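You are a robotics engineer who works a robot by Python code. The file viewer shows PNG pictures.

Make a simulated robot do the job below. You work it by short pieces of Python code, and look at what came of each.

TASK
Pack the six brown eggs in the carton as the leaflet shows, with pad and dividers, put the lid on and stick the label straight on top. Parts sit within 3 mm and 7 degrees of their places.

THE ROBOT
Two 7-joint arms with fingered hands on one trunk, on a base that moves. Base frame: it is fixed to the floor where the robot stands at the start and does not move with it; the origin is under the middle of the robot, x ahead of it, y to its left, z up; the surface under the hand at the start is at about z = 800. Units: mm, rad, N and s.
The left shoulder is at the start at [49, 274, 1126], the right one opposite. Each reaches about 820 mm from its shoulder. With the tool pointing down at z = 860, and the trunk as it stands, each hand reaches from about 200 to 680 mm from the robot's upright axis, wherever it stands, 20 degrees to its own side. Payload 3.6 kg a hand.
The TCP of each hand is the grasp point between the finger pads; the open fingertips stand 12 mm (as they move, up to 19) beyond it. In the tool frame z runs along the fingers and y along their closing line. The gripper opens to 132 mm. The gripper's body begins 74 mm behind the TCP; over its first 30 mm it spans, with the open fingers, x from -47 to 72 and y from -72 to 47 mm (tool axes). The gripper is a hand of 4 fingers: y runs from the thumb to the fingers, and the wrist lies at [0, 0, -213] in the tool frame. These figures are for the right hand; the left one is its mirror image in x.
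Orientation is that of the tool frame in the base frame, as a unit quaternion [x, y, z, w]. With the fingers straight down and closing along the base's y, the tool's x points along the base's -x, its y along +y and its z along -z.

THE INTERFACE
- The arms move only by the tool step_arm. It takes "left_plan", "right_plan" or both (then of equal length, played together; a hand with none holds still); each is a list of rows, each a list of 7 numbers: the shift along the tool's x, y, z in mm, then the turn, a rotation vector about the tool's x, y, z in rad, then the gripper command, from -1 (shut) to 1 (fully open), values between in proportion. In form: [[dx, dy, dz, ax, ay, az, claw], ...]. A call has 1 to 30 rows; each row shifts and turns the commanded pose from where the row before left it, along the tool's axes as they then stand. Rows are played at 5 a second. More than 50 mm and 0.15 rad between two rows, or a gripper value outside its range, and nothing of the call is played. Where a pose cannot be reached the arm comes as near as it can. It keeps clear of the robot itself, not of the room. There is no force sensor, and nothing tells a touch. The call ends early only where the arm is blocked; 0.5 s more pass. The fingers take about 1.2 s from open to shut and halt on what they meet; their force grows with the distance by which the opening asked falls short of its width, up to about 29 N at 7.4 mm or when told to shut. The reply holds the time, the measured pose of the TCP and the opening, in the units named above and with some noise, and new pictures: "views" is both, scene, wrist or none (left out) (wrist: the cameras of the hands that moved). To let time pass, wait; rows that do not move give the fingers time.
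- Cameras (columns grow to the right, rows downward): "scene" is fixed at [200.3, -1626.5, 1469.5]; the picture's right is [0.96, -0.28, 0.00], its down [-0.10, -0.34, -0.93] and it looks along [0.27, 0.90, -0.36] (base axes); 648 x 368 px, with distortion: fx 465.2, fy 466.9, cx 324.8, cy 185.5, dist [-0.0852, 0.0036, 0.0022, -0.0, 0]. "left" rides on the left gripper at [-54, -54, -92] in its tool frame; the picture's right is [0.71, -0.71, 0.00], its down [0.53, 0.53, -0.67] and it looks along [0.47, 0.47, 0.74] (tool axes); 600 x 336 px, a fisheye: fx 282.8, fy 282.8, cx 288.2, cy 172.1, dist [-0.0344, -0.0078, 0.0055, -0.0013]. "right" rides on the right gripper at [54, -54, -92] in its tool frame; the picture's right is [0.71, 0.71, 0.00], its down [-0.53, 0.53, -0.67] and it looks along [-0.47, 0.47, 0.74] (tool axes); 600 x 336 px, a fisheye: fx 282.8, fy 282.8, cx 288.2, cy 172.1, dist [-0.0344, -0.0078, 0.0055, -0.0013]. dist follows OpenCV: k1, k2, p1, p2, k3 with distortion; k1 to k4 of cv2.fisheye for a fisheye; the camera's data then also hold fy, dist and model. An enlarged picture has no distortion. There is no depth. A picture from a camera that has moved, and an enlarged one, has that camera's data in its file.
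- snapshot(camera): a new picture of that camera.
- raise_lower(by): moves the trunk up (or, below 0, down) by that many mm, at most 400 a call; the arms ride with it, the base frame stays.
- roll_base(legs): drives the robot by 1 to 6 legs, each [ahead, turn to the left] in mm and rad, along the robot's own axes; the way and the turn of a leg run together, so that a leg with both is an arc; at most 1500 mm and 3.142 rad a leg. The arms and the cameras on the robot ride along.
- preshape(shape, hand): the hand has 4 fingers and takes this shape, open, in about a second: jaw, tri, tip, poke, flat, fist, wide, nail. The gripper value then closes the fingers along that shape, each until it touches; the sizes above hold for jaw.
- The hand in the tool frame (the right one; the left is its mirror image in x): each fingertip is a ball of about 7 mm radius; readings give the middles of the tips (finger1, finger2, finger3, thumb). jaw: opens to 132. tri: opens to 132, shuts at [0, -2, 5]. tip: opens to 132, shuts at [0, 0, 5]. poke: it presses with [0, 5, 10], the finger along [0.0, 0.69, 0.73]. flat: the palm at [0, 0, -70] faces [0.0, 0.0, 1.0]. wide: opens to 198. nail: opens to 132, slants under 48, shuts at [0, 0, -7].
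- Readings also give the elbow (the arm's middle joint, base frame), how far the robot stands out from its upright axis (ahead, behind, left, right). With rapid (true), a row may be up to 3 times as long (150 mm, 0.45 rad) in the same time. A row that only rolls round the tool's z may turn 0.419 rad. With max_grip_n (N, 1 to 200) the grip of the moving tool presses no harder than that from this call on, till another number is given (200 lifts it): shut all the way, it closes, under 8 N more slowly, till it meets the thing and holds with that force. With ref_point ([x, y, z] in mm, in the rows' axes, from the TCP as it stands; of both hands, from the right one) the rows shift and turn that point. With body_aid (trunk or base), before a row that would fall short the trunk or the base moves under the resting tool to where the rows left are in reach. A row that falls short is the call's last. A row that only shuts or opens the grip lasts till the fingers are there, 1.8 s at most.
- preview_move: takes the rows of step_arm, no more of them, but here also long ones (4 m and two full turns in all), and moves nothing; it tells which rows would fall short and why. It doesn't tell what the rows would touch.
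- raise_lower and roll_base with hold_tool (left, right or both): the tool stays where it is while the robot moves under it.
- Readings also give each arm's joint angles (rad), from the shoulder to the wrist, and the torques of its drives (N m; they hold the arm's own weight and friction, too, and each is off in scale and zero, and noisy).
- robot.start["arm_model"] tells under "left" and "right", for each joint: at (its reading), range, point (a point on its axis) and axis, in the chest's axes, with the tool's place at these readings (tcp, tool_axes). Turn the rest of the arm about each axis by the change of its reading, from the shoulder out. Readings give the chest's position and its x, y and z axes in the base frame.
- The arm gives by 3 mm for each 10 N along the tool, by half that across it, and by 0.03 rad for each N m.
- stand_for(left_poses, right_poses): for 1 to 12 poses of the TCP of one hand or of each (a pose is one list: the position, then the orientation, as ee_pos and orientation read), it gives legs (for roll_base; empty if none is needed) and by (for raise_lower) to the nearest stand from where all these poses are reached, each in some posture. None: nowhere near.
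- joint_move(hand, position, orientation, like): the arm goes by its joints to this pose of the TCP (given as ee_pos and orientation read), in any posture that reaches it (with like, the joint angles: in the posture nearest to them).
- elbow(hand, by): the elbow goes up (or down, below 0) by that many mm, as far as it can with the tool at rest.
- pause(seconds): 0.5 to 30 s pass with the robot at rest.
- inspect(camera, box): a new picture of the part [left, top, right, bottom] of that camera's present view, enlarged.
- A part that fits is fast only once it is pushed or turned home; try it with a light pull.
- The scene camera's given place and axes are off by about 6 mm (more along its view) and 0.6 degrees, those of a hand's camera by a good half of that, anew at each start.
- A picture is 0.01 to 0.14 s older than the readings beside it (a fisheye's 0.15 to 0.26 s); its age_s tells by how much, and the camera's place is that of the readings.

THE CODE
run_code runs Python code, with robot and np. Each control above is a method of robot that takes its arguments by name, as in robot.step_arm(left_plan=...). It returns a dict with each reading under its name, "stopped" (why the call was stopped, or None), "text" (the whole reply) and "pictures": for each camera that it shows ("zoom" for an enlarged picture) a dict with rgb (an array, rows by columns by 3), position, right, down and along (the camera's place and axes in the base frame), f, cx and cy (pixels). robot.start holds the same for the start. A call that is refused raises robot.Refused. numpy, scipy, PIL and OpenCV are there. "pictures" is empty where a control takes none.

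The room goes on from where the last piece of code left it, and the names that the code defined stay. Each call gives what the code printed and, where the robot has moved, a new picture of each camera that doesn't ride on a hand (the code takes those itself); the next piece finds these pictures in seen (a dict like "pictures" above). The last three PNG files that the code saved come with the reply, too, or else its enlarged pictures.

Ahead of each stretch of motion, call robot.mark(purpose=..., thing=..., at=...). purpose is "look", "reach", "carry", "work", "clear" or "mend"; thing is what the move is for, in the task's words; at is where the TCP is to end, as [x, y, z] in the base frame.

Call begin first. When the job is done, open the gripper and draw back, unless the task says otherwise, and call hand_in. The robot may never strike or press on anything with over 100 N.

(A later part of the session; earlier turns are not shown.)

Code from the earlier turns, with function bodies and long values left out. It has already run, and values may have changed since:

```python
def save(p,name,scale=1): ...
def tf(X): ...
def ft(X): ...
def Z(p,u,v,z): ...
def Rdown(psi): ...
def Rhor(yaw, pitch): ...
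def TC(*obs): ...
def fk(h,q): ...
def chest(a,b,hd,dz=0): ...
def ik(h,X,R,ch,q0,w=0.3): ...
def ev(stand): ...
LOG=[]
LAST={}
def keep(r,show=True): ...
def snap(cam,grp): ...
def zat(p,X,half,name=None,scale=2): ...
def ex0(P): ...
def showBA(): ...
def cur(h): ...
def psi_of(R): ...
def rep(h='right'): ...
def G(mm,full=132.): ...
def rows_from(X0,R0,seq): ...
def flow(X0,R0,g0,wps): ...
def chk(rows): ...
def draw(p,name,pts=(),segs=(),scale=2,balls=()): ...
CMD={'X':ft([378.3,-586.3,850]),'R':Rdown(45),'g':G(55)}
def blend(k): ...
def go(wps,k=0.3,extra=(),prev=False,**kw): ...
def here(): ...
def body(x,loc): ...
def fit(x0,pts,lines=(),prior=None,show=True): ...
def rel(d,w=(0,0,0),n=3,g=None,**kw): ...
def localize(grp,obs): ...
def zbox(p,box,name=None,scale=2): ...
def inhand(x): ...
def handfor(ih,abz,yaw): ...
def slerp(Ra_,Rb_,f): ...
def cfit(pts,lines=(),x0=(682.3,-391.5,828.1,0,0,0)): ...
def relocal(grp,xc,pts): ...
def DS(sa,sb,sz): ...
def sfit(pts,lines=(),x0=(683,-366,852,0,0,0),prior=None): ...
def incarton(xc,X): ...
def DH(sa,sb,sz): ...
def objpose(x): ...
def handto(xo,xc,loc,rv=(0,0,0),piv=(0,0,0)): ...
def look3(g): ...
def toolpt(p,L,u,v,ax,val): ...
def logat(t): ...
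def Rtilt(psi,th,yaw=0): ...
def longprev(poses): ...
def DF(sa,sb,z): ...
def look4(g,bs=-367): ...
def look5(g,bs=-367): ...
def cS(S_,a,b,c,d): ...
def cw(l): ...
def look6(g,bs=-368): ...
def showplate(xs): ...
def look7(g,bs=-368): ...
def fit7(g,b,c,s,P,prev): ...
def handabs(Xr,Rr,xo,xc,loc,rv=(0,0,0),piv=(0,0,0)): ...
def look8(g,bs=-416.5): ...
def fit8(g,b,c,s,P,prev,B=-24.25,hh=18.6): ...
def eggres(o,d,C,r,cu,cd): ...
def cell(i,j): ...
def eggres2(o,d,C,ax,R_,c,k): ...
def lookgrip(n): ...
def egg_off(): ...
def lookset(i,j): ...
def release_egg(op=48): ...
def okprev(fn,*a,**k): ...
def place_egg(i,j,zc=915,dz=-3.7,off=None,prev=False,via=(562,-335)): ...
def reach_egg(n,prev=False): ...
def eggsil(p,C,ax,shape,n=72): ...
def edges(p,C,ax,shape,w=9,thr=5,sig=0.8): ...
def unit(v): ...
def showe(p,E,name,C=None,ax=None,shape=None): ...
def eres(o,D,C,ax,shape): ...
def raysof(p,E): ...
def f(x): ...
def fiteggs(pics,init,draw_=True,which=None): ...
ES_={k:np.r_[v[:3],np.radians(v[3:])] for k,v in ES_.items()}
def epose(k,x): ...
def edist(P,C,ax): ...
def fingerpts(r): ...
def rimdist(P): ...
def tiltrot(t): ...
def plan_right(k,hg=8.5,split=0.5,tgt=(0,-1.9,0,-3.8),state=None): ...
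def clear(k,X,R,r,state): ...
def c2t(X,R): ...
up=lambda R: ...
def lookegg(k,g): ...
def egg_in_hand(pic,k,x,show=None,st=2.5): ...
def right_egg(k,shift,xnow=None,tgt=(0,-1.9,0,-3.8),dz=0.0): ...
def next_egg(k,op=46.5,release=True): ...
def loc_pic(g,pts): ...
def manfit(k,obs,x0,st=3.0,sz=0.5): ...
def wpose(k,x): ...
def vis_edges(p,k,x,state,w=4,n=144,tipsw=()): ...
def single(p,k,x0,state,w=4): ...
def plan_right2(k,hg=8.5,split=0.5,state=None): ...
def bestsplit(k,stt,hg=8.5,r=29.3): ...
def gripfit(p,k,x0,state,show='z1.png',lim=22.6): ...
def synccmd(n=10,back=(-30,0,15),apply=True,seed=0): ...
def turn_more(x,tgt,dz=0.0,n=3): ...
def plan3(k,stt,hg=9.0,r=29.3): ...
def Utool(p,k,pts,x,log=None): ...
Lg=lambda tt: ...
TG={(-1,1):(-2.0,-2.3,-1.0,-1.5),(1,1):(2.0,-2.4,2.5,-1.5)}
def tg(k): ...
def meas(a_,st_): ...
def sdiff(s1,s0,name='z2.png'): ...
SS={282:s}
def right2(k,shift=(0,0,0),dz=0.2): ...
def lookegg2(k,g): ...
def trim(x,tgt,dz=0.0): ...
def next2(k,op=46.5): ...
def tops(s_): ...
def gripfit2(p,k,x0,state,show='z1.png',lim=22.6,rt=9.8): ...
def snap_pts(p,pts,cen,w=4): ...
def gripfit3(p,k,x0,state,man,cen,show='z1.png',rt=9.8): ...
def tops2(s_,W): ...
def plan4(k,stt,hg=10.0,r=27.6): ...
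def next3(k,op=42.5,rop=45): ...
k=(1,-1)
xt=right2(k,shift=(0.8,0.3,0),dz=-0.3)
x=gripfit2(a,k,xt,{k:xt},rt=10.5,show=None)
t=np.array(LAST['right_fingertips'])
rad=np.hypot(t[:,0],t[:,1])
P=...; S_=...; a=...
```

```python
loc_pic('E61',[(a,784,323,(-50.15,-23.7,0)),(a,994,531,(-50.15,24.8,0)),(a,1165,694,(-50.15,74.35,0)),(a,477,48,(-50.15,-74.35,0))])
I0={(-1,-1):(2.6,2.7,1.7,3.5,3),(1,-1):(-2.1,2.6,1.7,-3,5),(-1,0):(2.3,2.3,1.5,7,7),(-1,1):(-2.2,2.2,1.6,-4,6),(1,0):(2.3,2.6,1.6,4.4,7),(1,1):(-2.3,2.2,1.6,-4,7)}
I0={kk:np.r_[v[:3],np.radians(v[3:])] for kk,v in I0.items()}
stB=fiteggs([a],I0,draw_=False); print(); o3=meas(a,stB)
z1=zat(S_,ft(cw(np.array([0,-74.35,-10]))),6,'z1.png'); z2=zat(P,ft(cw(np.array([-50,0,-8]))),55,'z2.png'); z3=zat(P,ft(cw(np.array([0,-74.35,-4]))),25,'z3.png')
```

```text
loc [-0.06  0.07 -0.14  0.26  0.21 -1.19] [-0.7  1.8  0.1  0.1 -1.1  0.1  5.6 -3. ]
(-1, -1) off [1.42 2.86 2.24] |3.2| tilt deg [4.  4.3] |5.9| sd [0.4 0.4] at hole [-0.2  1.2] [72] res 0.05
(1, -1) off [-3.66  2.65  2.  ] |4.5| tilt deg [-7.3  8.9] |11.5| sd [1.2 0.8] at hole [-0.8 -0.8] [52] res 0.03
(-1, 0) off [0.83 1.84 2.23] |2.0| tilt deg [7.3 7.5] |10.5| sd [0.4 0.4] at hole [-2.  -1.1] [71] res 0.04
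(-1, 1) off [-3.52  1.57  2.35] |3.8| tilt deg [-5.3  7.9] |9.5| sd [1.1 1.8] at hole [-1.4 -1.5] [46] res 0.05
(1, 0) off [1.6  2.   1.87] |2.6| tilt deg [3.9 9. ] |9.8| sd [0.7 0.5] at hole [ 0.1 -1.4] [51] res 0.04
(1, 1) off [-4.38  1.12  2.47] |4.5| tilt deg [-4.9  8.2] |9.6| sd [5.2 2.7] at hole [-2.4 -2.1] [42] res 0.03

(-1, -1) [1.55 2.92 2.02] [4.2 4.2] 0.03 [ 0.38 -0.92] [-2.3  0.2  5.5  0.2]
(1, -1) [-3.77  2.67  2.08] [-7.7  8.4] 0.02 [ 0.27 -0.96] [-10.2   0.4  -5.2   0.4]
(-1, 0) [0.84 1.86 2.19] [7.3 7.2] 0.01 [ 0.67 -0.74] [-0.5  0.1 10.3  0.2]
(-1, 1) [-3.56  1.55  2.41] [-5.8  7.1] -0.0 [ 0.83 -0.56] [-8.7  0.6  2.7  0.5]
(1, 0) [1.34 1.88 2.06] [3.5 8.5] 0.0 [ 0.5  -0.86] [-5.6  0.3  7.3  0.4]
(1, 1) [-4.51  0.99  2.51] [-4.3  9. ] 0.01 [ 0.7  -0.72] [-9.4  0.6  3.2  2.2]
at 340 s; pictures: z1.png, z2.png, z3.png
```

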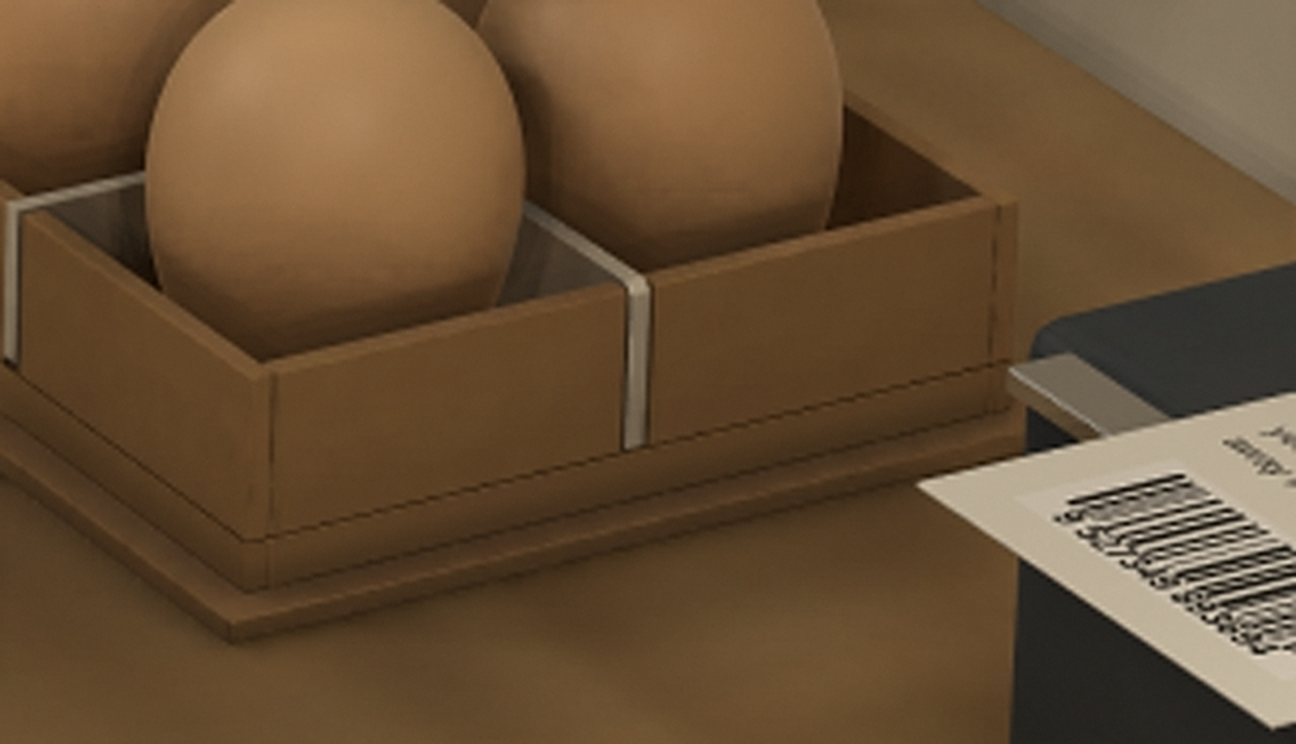

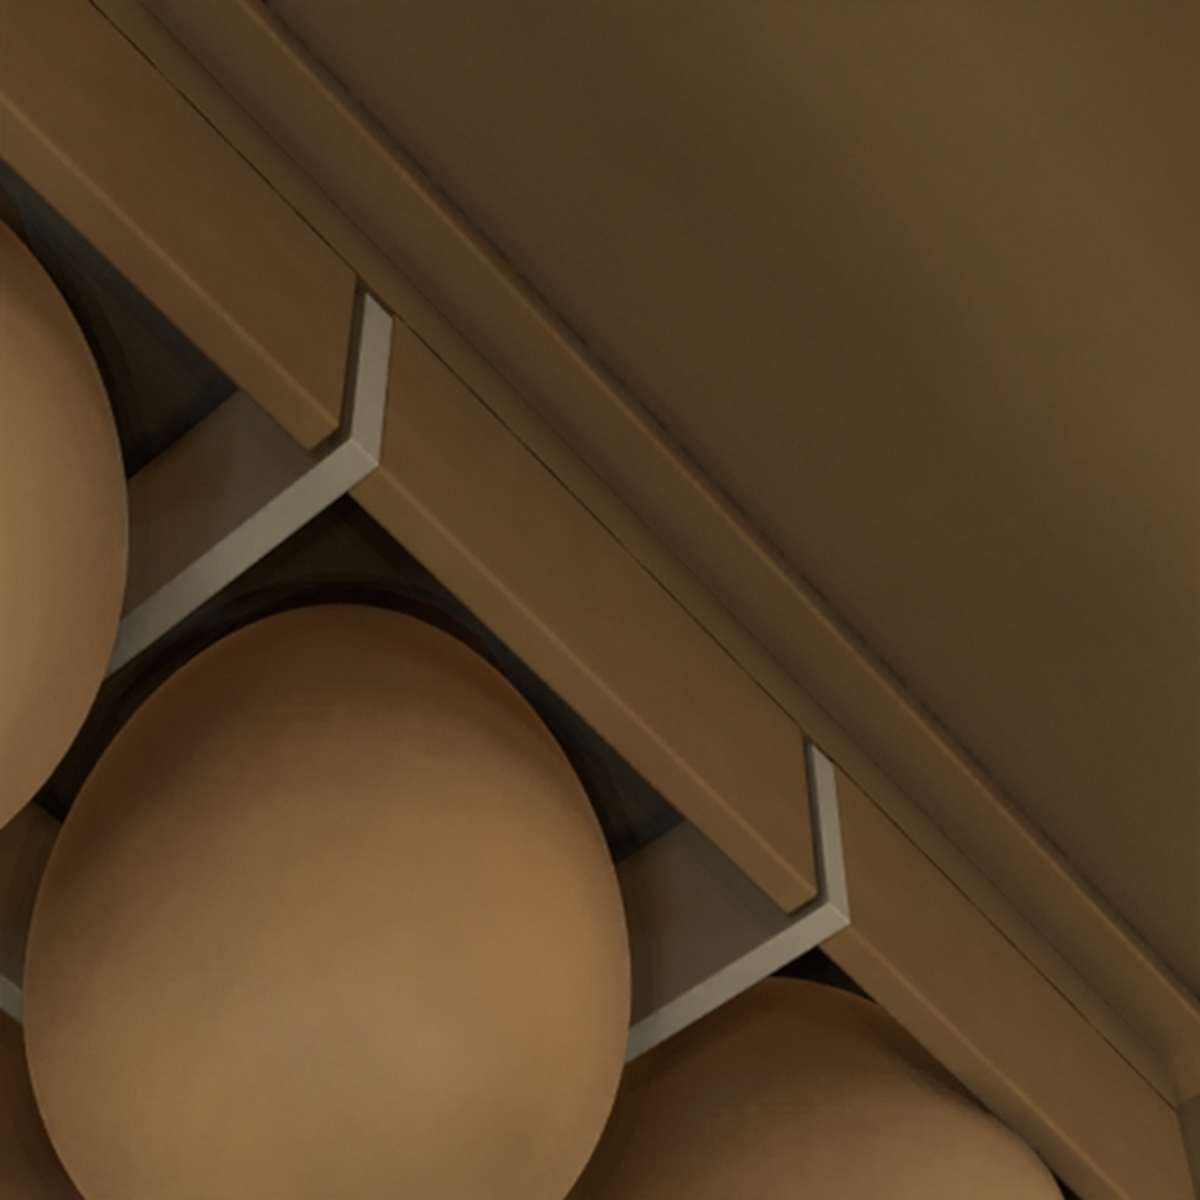

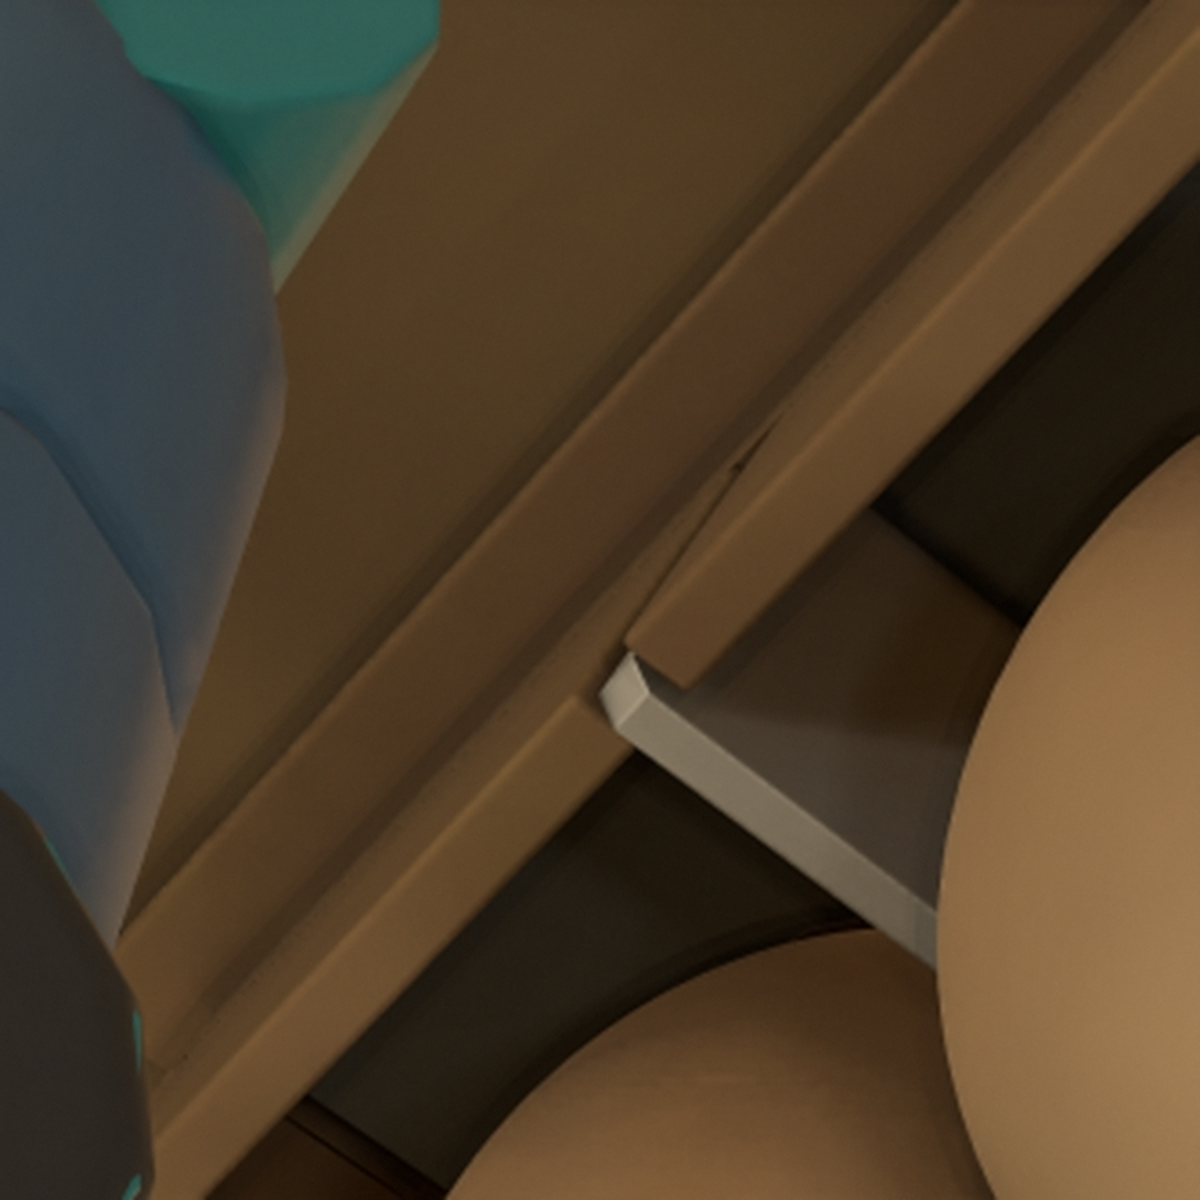

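```python
Sref=zat(S_,ft([683,-392,825]),22,None)
robot.mark(purpose='reach',thing='lid',at=list(map(float,ft((359.7,-310,845)))))
r=keep(robot.raise_lower(by=110,hold_tool='right')); print(r.get('stopped')); rep()
r=keep(robot.preshape(shape='wide',hand='right')); print(LAST['right_fingertips'],LAST['right_finger_gap']); CMD['g']=1.0
blend(1.0); rep(); print(tf(LAST['chest position']))
longprev([((500,-370,900),Rdown(0)),((400,-325,890),Rdown(0)),((359.7,-310,875),Rdown(0)),((359.7,-310,835),Rdown(0)),((365,-320,880),Rdown(0)),((480,-392,905),Rdown(0)),((683,-392,905),Rdown(1)),((683,-392,835),Rdown(1))])
S_=snap('scene','s'); zat(S_,ft([615,-420,930]),36,'z1.png'); zat(S_,ft([360,-310,835]),30,'z2.png')
```

```text
None
right tcp [ 613.49 -420.94  899.1 ] psi 5.34 zaxis [    2.    -2. -1000.] gap 125.5 q [1.093, 0.932, -1.276, 1.358, -1.71, 1.299, 2.122] el [ 370.74 -561.   1195.3 ] t 342.1
[[104.2, 0.5, -17.1], [0.2, 103.9, -17.1], [-103.7, -0.3, -16.9], [0.1, -104.0, -18.3]] 195.7
right tcp [ 613.8  -419.77  898.7 ] psi 5.34 zaxis [    2.    -2. -1000.] gap 195.7 q [1.094, 0.934, -1.274, 1.36, -1.709, 1.3, 2.124] el [ 372.06 -564.48 1196.  ] t 343.0
[  95.16  -94.77 1247.2 ]
every row is in reach
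right fingertips at the last pose, as now bent (base frame): [[638.0, -288.0, 853.0], [721.0, -167.0, 853.0], [842.0, -249.0, 853.0], [760.0, -371.0, 853.0]]
at 343 s; pictures: scene, z1.png, z2.png
```

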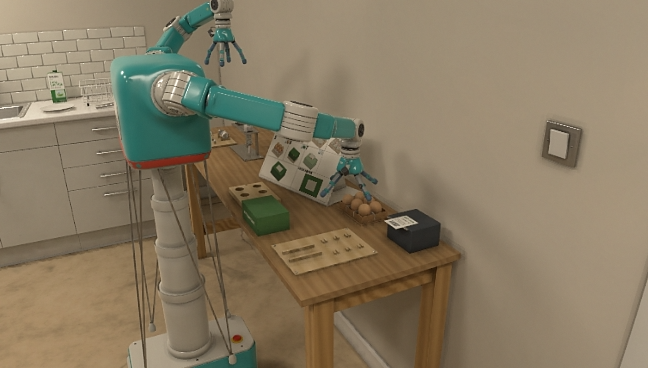

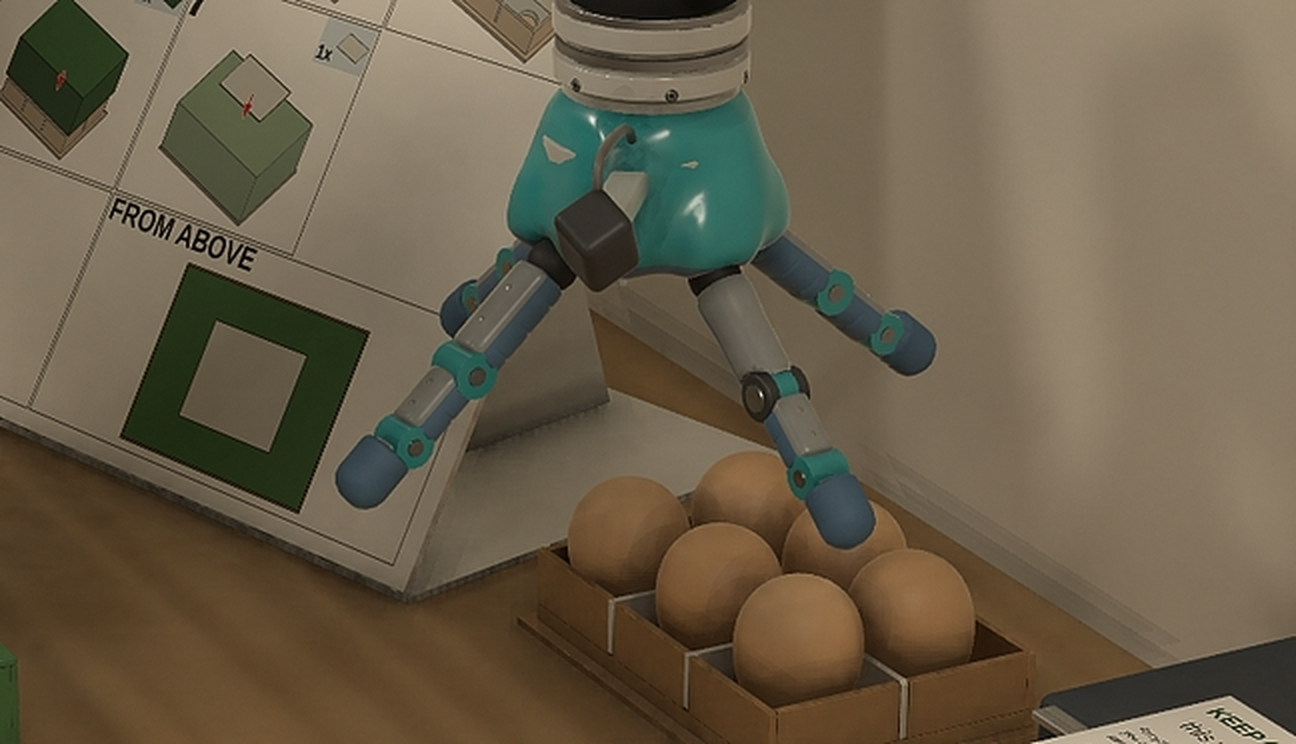

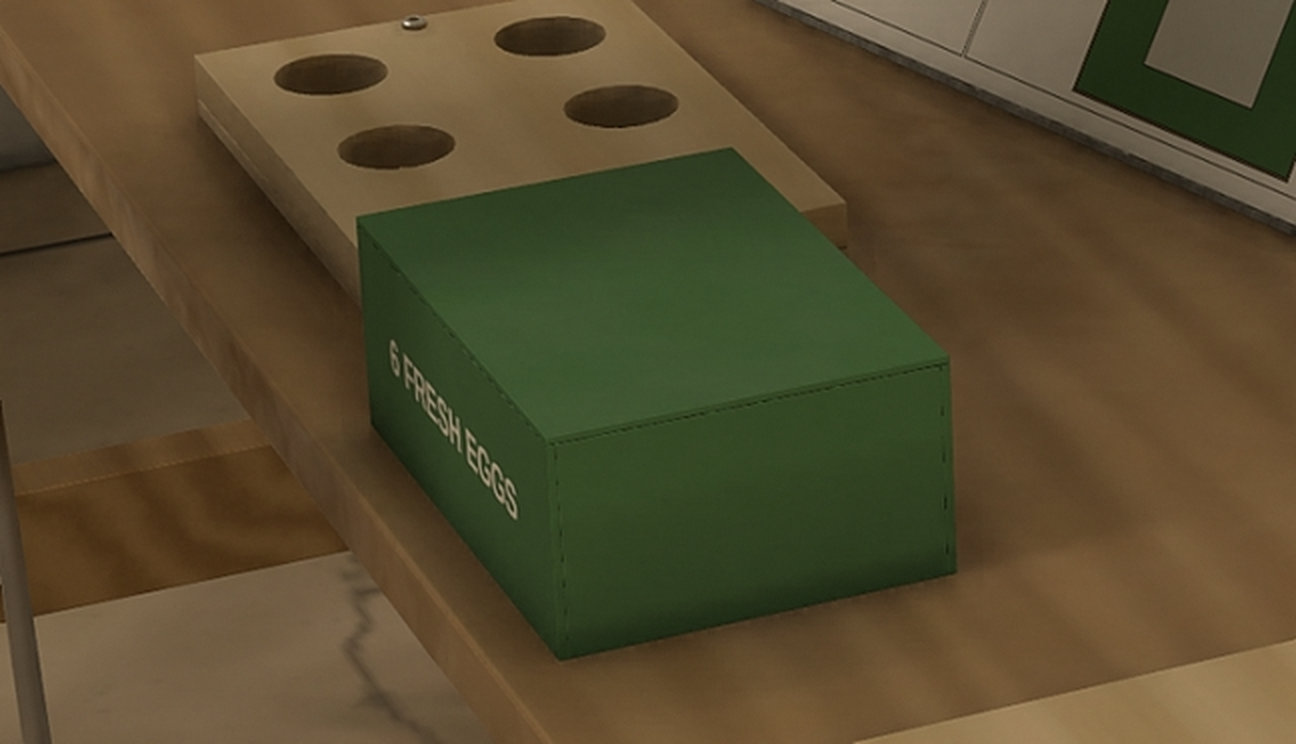

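```python
go([((500,-368,896),Rdown(2),1.0,4),((385,-318,880),Rdown(0),1.0,4),((354.7,-310,853),Rdown(0),1.0,4)],k=0.3,extra=[1.0]*2)
P=snap('right','L1'); save(P,'z1.png',2); S_=snap('scene','s'); s=zat(S_,ft([360,-310,860]),36,'z2.png')
```

```text
dev [ 0.66 -0.68  2.2 ] [ 2.  -0.2  0.6]
right tcp [ 355.36 -310.68  855.2 ] psi 0.03 zaxis [    0.     2. -1000.] gap 195.9 q [0.625, 0.922, -1.197, 2.299, -2.265, 1.545, 2.998] el [ 293.01 -589.7  1096.6 ] t 346.0
at 346 s; pictures: scene, z1.png, z2.png
```

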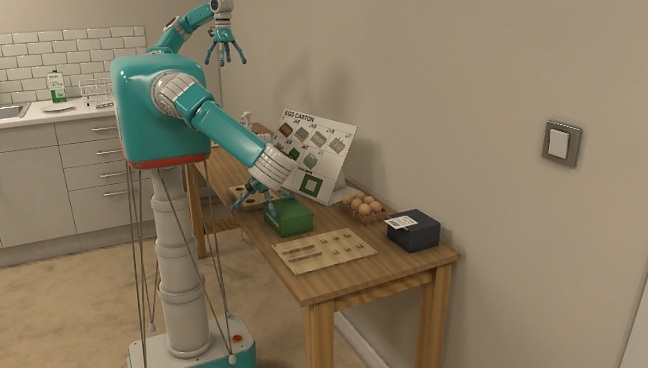

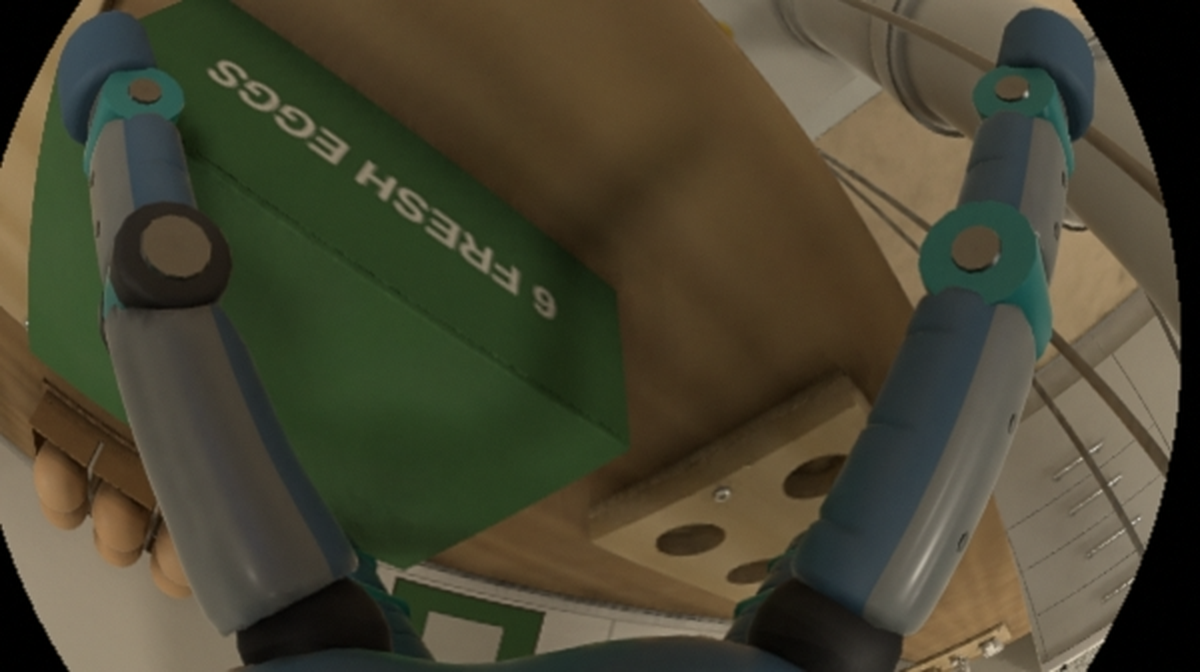

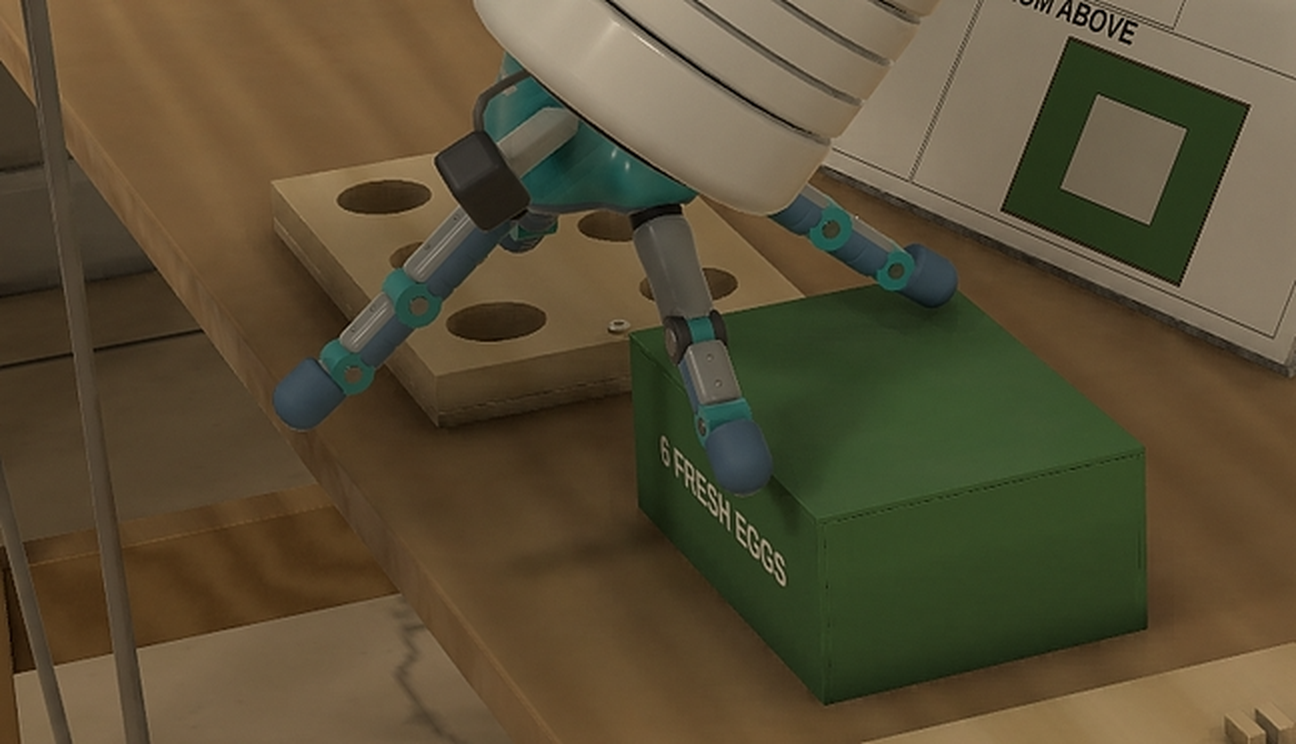

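```python
print(LAST['text'])
sL=s
for nm,(u,v,z) in {'top -a-b':(819,520,861.2),'top +a-b':(1144,447,861.2),'top -a+b':(630,334,861.2),'bot -a-b':(826,704,800),'bot +a-b':(1148,628,800),'bot -a+b':(639,509,800)}.items(): print(nm,tf(Z(s,u,v,z)))
for nm,(u,v,z) in {'top -a+b':(629,444,861.2),'bot -a+b':(616,289,800),'top +a-b':(30,350,861.2)}.items(): print('hand',nm,tf(Z(P,u,v,z)))
```

```text
t: 346.0
left_ee_pos: [360.5, 266.3, 1269.4]
left_orientation: [0.991, -0.133, -0.001, 0.002]
left_finger_gap: 132.0
left_shape: jaw
left_fingertips: [[-73.1, -0.1, 5.2], [0.5, 73.0, 5.0], [73.1, -0.2, 5.1], [0.7, -73.6, 4.1]]
left_joint angles: [1.691, 1.489, -0.953, 2.129, -0.949, 1.866, 2.29]
left_joint torques: [8.68, 1.69, 4.63, -1.39, -0.01, -0.02, 0.03]
left_elbow: [190.9, 482.0, 1383.9]
right_ee_pos: [403.7, -244.6, 855.2]
right_orientation: [-0.087, 0.996, 0.001, 0.0]
right_finger_gap: 195.9
right_shape: wide
right_fingertips: [[103.1, -0.6, -17.0], [0.2, 103.9, -17.1], [-103.7, -0.3, -16.9], [-0.6, -103.0, -16.0]]
right_joint angles: [0.625, 0.922, -1.197, 2.299, -2.265, 1.545, 2.998]
right_joint torques: [9.4, 5.32, 2.35, 3.17, 0.06, 0.01, -0.09]
right_elbow: [390.5, -530.2, 1096.6]
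right joints allow a turn about the tool's z of: [0.524, -6.283]
trunk travel left (down, up): [-524.0, 152.0]
robot x, y, heading: [110.9, -75.8, 0.175]
stands out: [384.0, 256.0, 598.0, 561.0]
chest position: [110.0, -76.8, 1246.9]
chest axes: [[0.985, 0.1726, -0.0073], [-0.1726, 0.985, 0.0], [0.0072, 0.0013, 1.0]]
top -a-b [ 368.02 -436.71  861.2 ]
top +a-b [ 474.98 -433.48  861.2 ]
top -a+b [ 365.28 -280.46  861.2 ]
bot -a-b [ 368.37 -435.53  800.  ]
bot +a-b [ 475.47 -433.69  800.  ]
bot -a+b [ 364.68 -281.71  800.  ]
hand top -a+b [ 364.23 -281.82  861.2 ]
hand bot -a+b [ 365.21 -280.32  800.  ]
hand top +a-b [ 473.16 -431.66  861.2 ]
at 346 s; pictures: none, as the robot has not moved
```

```python
zz=zat(S_,ft([360,-310,835]),30,None)
for nm,(u,v,z) in {'top -a-b':(549,441,861.2),'top +a-b':(948,357,861.2),'top -a+b':(357,217,861.2),'top +a+b':(733,147,861.2),'bot -a-b':(561,660,800),'bot +a-b':(957,572,800),'bot -a+b':(371,424,800)}.items(): print(nm,tf(Z(zz,u,v,z)))
rows,seq=flow(ft([613.8,-419.8,898.7]),Rdown(5.3),1.0,[(ft(p),R,g,n) for p,R,g,n in [((500,-368,896),Rdown(2),1.0,4),((385,-318,880),Rdown(0),1.0,4),((354.7,-310,853),Rdown(0),1.0,4)]])
for X,R,g in seq: print(tf(X).round(0),end=' ')
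print(); print(len(LOG), [ (l.get('t'), l.get('stopped')) for l in LOG[-4:]] if isinstance(LOG[-1],dict) else LOG[-2:])
```

```text
top -a-b [ 305.77 -391.09  861.2 ]
top +a-b [ 412.52 -389.38  861.2 ]
top -a+b [ 305.78 -233.26  861.2 ]
top +a+b [ 413.43 -232.53  861.2 ]
bot -a-b [ 305.98 -389.36  800.  ]
bot +a-b [ 413.28 -388.84  800.  ]
bot -a+b [ 305.46 -233.34  800.  ]
[ 595. -411.  898.] [ 566. -398.  898.] [ 532. -382.  897.] [ 500. -368.  896.] [ 468. -354.  894.] [ 434. -338.  890.] [ 404. -325.  885.] [ 385. -318.  880.] [ 373. -315.  873.] [ 364. -312.  865.] [ 357. -311.  857.] [ 355. -310.  853.] 
154 [(339.9, None), (342.1, None), (343.0, None), (346.0, None)]
at 346 s; pictures: 892_zoom.png
```

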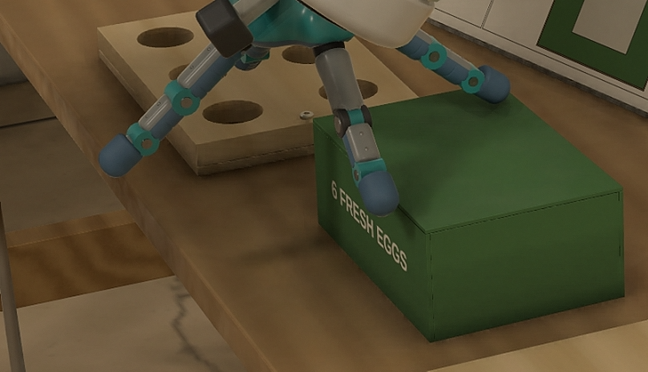

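```python
h1=zat(P,ft([366,-290,835]),90,'z1.png'); h2=zat(P,ft([465,-285,858]),70,'z2.png'); s2=zat(S_,ft([420,-357,835]),27,'z3.png')
```

```text
at 346 s; pictures: z1.png, z2.png, z3.png
```

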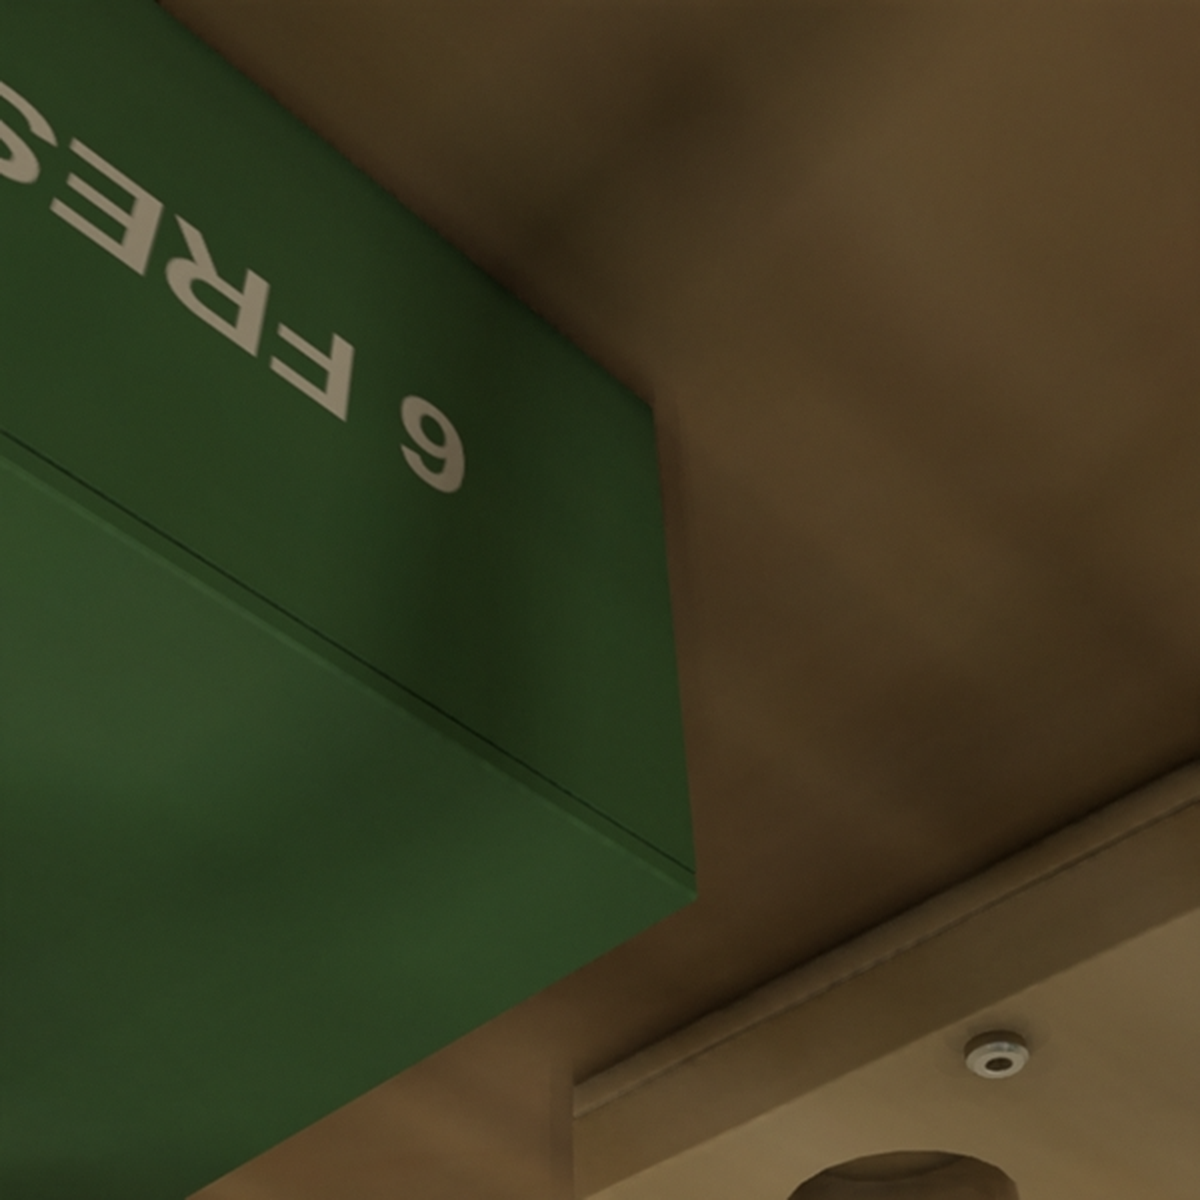

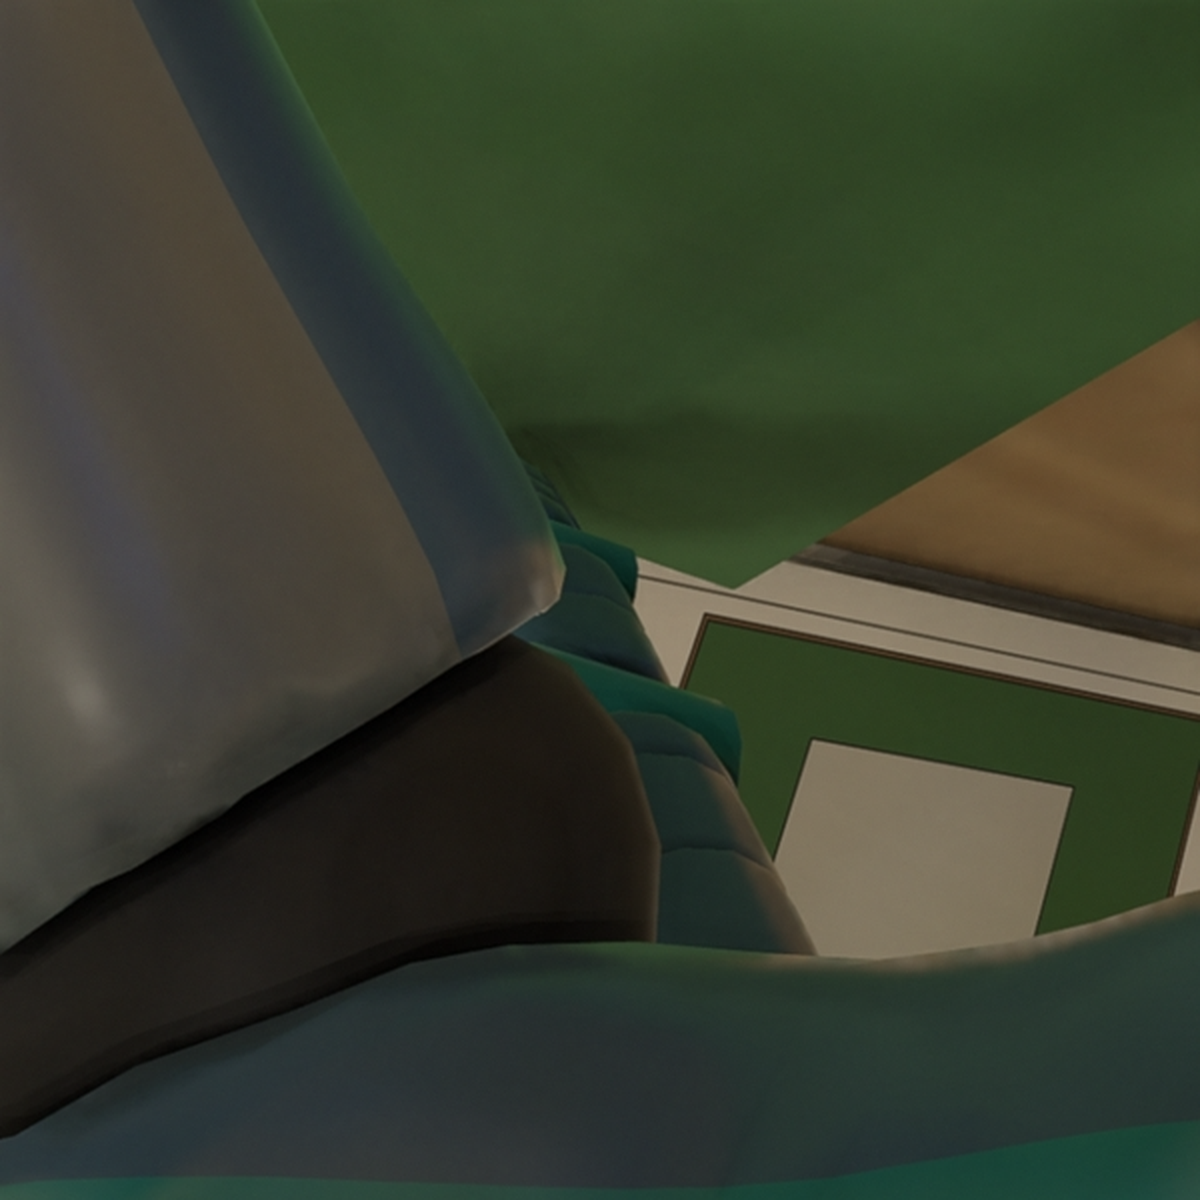

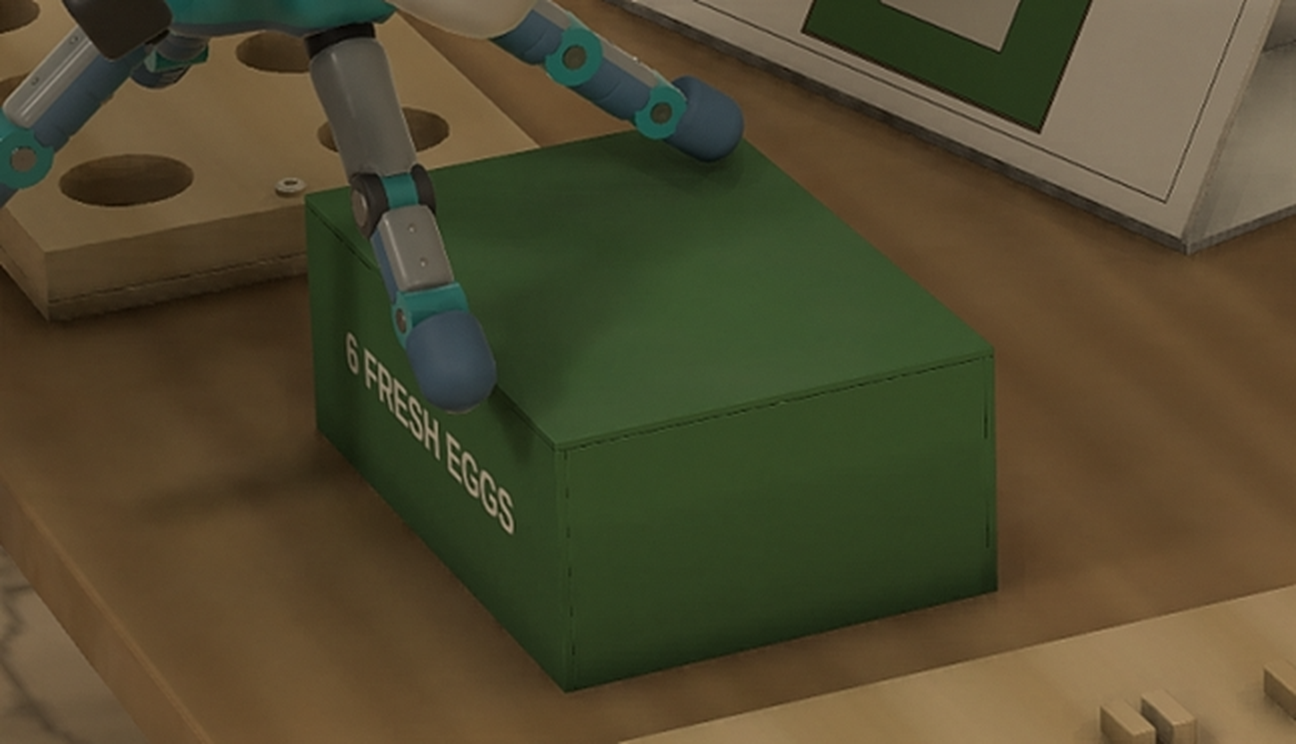

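```python
def Lc(sa,sb,sz): return lambda x:(sa*x[6]/2,sb*x[7]/2,sz*x[8])
pts=[(h1,698,898,Lc(-1,1,1)),(h1,652,406,Lc(-1,1,0)),(h2,735,588,Lc(1,1,1)),(P,30,350,Lc(1,-1,1)),
     (s2,555,447,Lc(-1,-1,1)),(s2,994,349,Lc(1,-1,1)),(s2,305,197,Lc(-1,1,1)),(s2,566,692,Lc(-1,-1,0)),(s2,997,589,Lc(1,-1,0)),(s2,317,430,Lc(-1,1,0))]
lines=[(h1,160,3,Lc(-1,1,0),Lc(-1,-1,0)),(h1,0,456,Lc(-1,1,1),Lc(-1,-1,1)),(h1,185,1199,Lc(-1,1,1),Lc(1,1,1))]
xl=fit([420,-357,799.8,0,0,20,106.6,156,61.2],pts,lines,prior=lambda x:[x[3]/.3,x[4]/.3,(x[2]-799.6)/.4])
Wl=fit(xl,pts[:4],lines,prior=lambda x:[x[3]/.3,x[4]/.3,(x[2]-799.6)/.4,(x[6]-106.6)/.3,(x[7]-156)/.3,(x[8]-61.2)/.3])
Ws=fit(xl,pts[4:],[],prior=lambda x:[x[3]/.3,x[4]/.3,(x[2]-799.6)/.1])
print(tf(Z(s2,566,452,859.2))-tf(Z(s2,555,454,859.2)))
```

```text
fit [ 420.55 -355.98  799.42    0.02   -0.03   17.93  107.22  155.53   61.27] 
 res [ 0.8 -0.7  0.9  0.2 -0.5 -0.3 -0.6  0.5  0.6 -1.5 -0.2 -0.3 -0.1 -0.1 -0.   0.2 -0.2  0.8  0.2 -0.8  0.4  0.6 -0.8  0.1 -0.1 -0.4] 
 sd [0.26 0.37 0.33 0.3  0.3  1.7  0.33 0.49 0.25]
fit [ 420.17 -356.35  799.6     0.02   -0.03   17.49  106.68  155.9    61.3 ] 
 res [ 0.6 -0.2  0.7  0.1 -0.  -0.5 -1.4 -0.3  0.3  1.1 -0.6  0.1 -0.1 -0.   0.3 -0.3  0.3] 
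 sd [0.28 0.28 0.32 0.3  0.3  2.21 0.28 0.31 0.21]
fit [ 420.48 -356.28  799.6     0.     -0.01   18.67  107.52  155.04   60.9 ] 
 res [ 0.3 -1.   0.1  0.1 -0.2  0.9 -0.3  0.1  0.1  0.4  0.1 -0.5  0.  -0.   0. ] 
 sd [0.34 0.7  0.1  0.3  0.3  3.44 0.47 1.05 0.48]
[ 2.53 -0.15  0.  ]
at 346 s; pictures: none, as the robot has not moved
```

```python
robot.mark(purpose='reach',thing='lid',at=list(map(float,ft((415.3,-356.3,852.5)))))
blend(0.4); H=here()
go([(H+[6,-4,9],Rdown(0.2),1.0,2),((405,-348.5,864),Rdown(0.9),1.0,3),((415.3,-356.3,852.5),Rdown(1.03),G(186,198),3)],k=0.3,extra=[G(186,198)]*2); print(LAST['right_fingertips'])
P=snap('right','L2'); save(P,'z1.png',2); S_=snap('scene','s'); s=zat(S_,ft([420,-357,850]),34,'z2.png')
```

```text
dev [-0.36  0.96  1.8 ] [ 4.1  1.7 -7.4]
right tcp [ 414.94 -355.34  854.3 ] psi 0.60 zaxis [   -2.     4. -1000.] gap 186.0 q [0.606, 1.002, -1.056, 2.126, -2.152, 1.468, 2.733] el [ 279.25 -611.45 1110.6 ] t 348.1
[[100.8, -0.3, -13.2], [0.6, 99.8, -13.6], [-100.1, 0.0, -14.0], [0.7, -99.8, -14.5]]
at 348 s; pictures: scene, z1.png, z2.png
```

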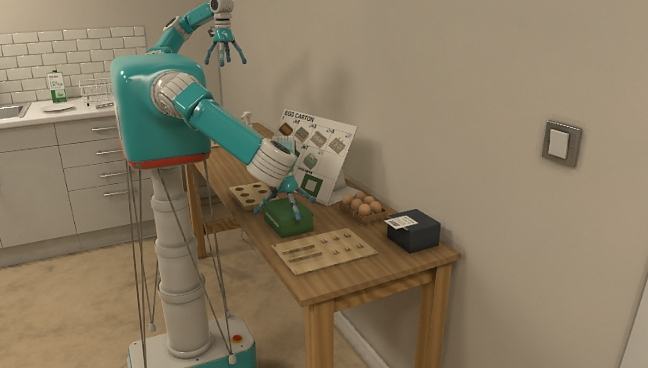

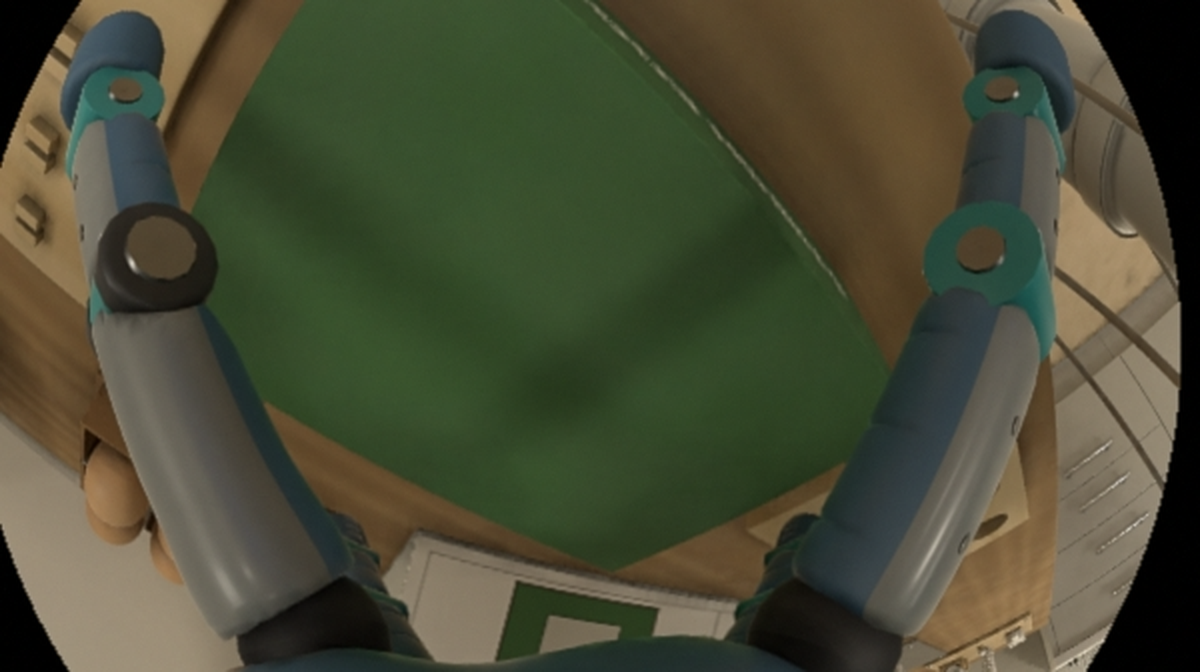

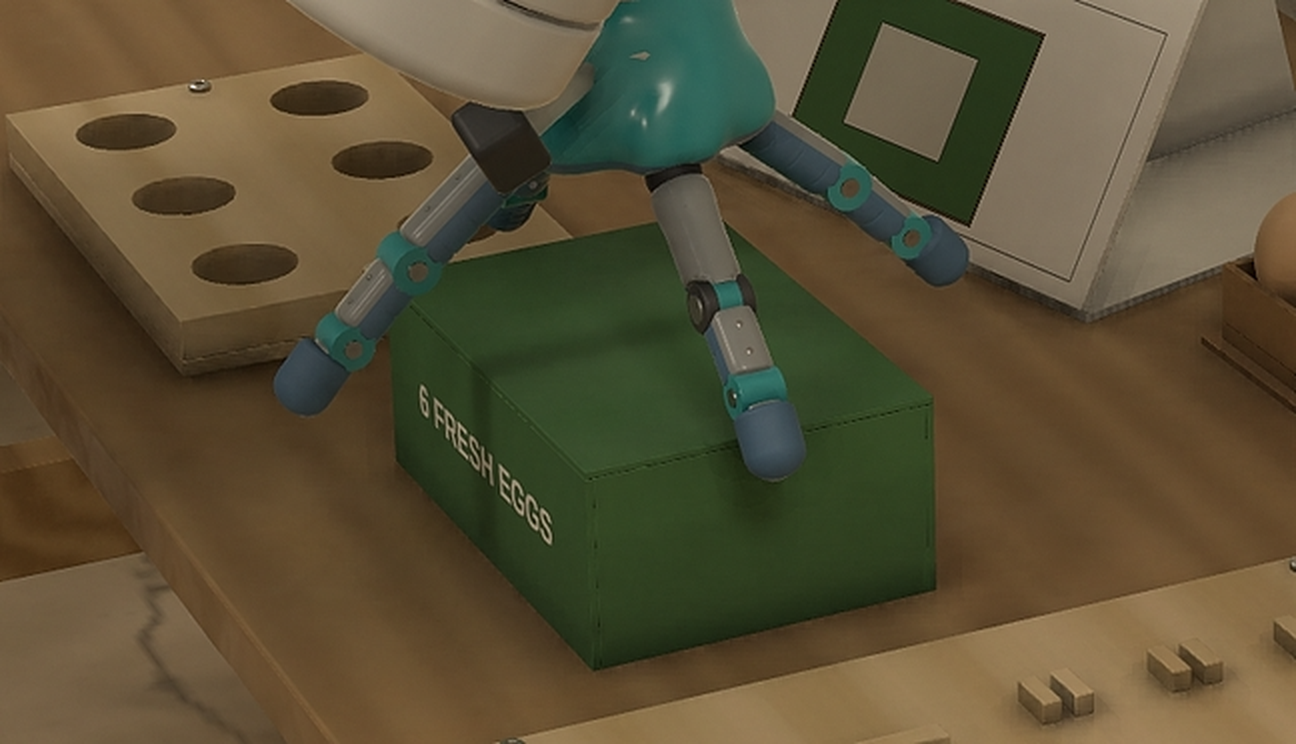

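```python
H=here()
go([(H+[0,-0.3,-2.0],CMD['R'],G(180,198),1)],k=0,extra=[-1,-1],max_grip_n=9); print(LAST['right_fingertips'])
P=snap('right','L3'); save(P,'z1.png',2); S_=snap('scene','s'); s=zat(S_,ft([420,-357,850]),30,'z2.png')
```

```text
dev [-0.39  0.18  0.36] [ 0.9  1.3 -5.2]
right tcp [ 414.8  -356.13  851.4 ] psi 0.60 zaxis [   -2.     2. -1000.] gap 148.0 q [0.604, 0.998, -1.058, 2.124, -2.157, 1.466, 2.733] el [ 285.54 -608.59 1111.  ] t 350.4
[[71.5, -0.1, 5.3], [0.0, 87.3, -4.2], [-72.0, 0.0, 4.4], [0.4, -87.0, -3.1]]
at 350 s; pictures: scene, z1.png, z2.png
```

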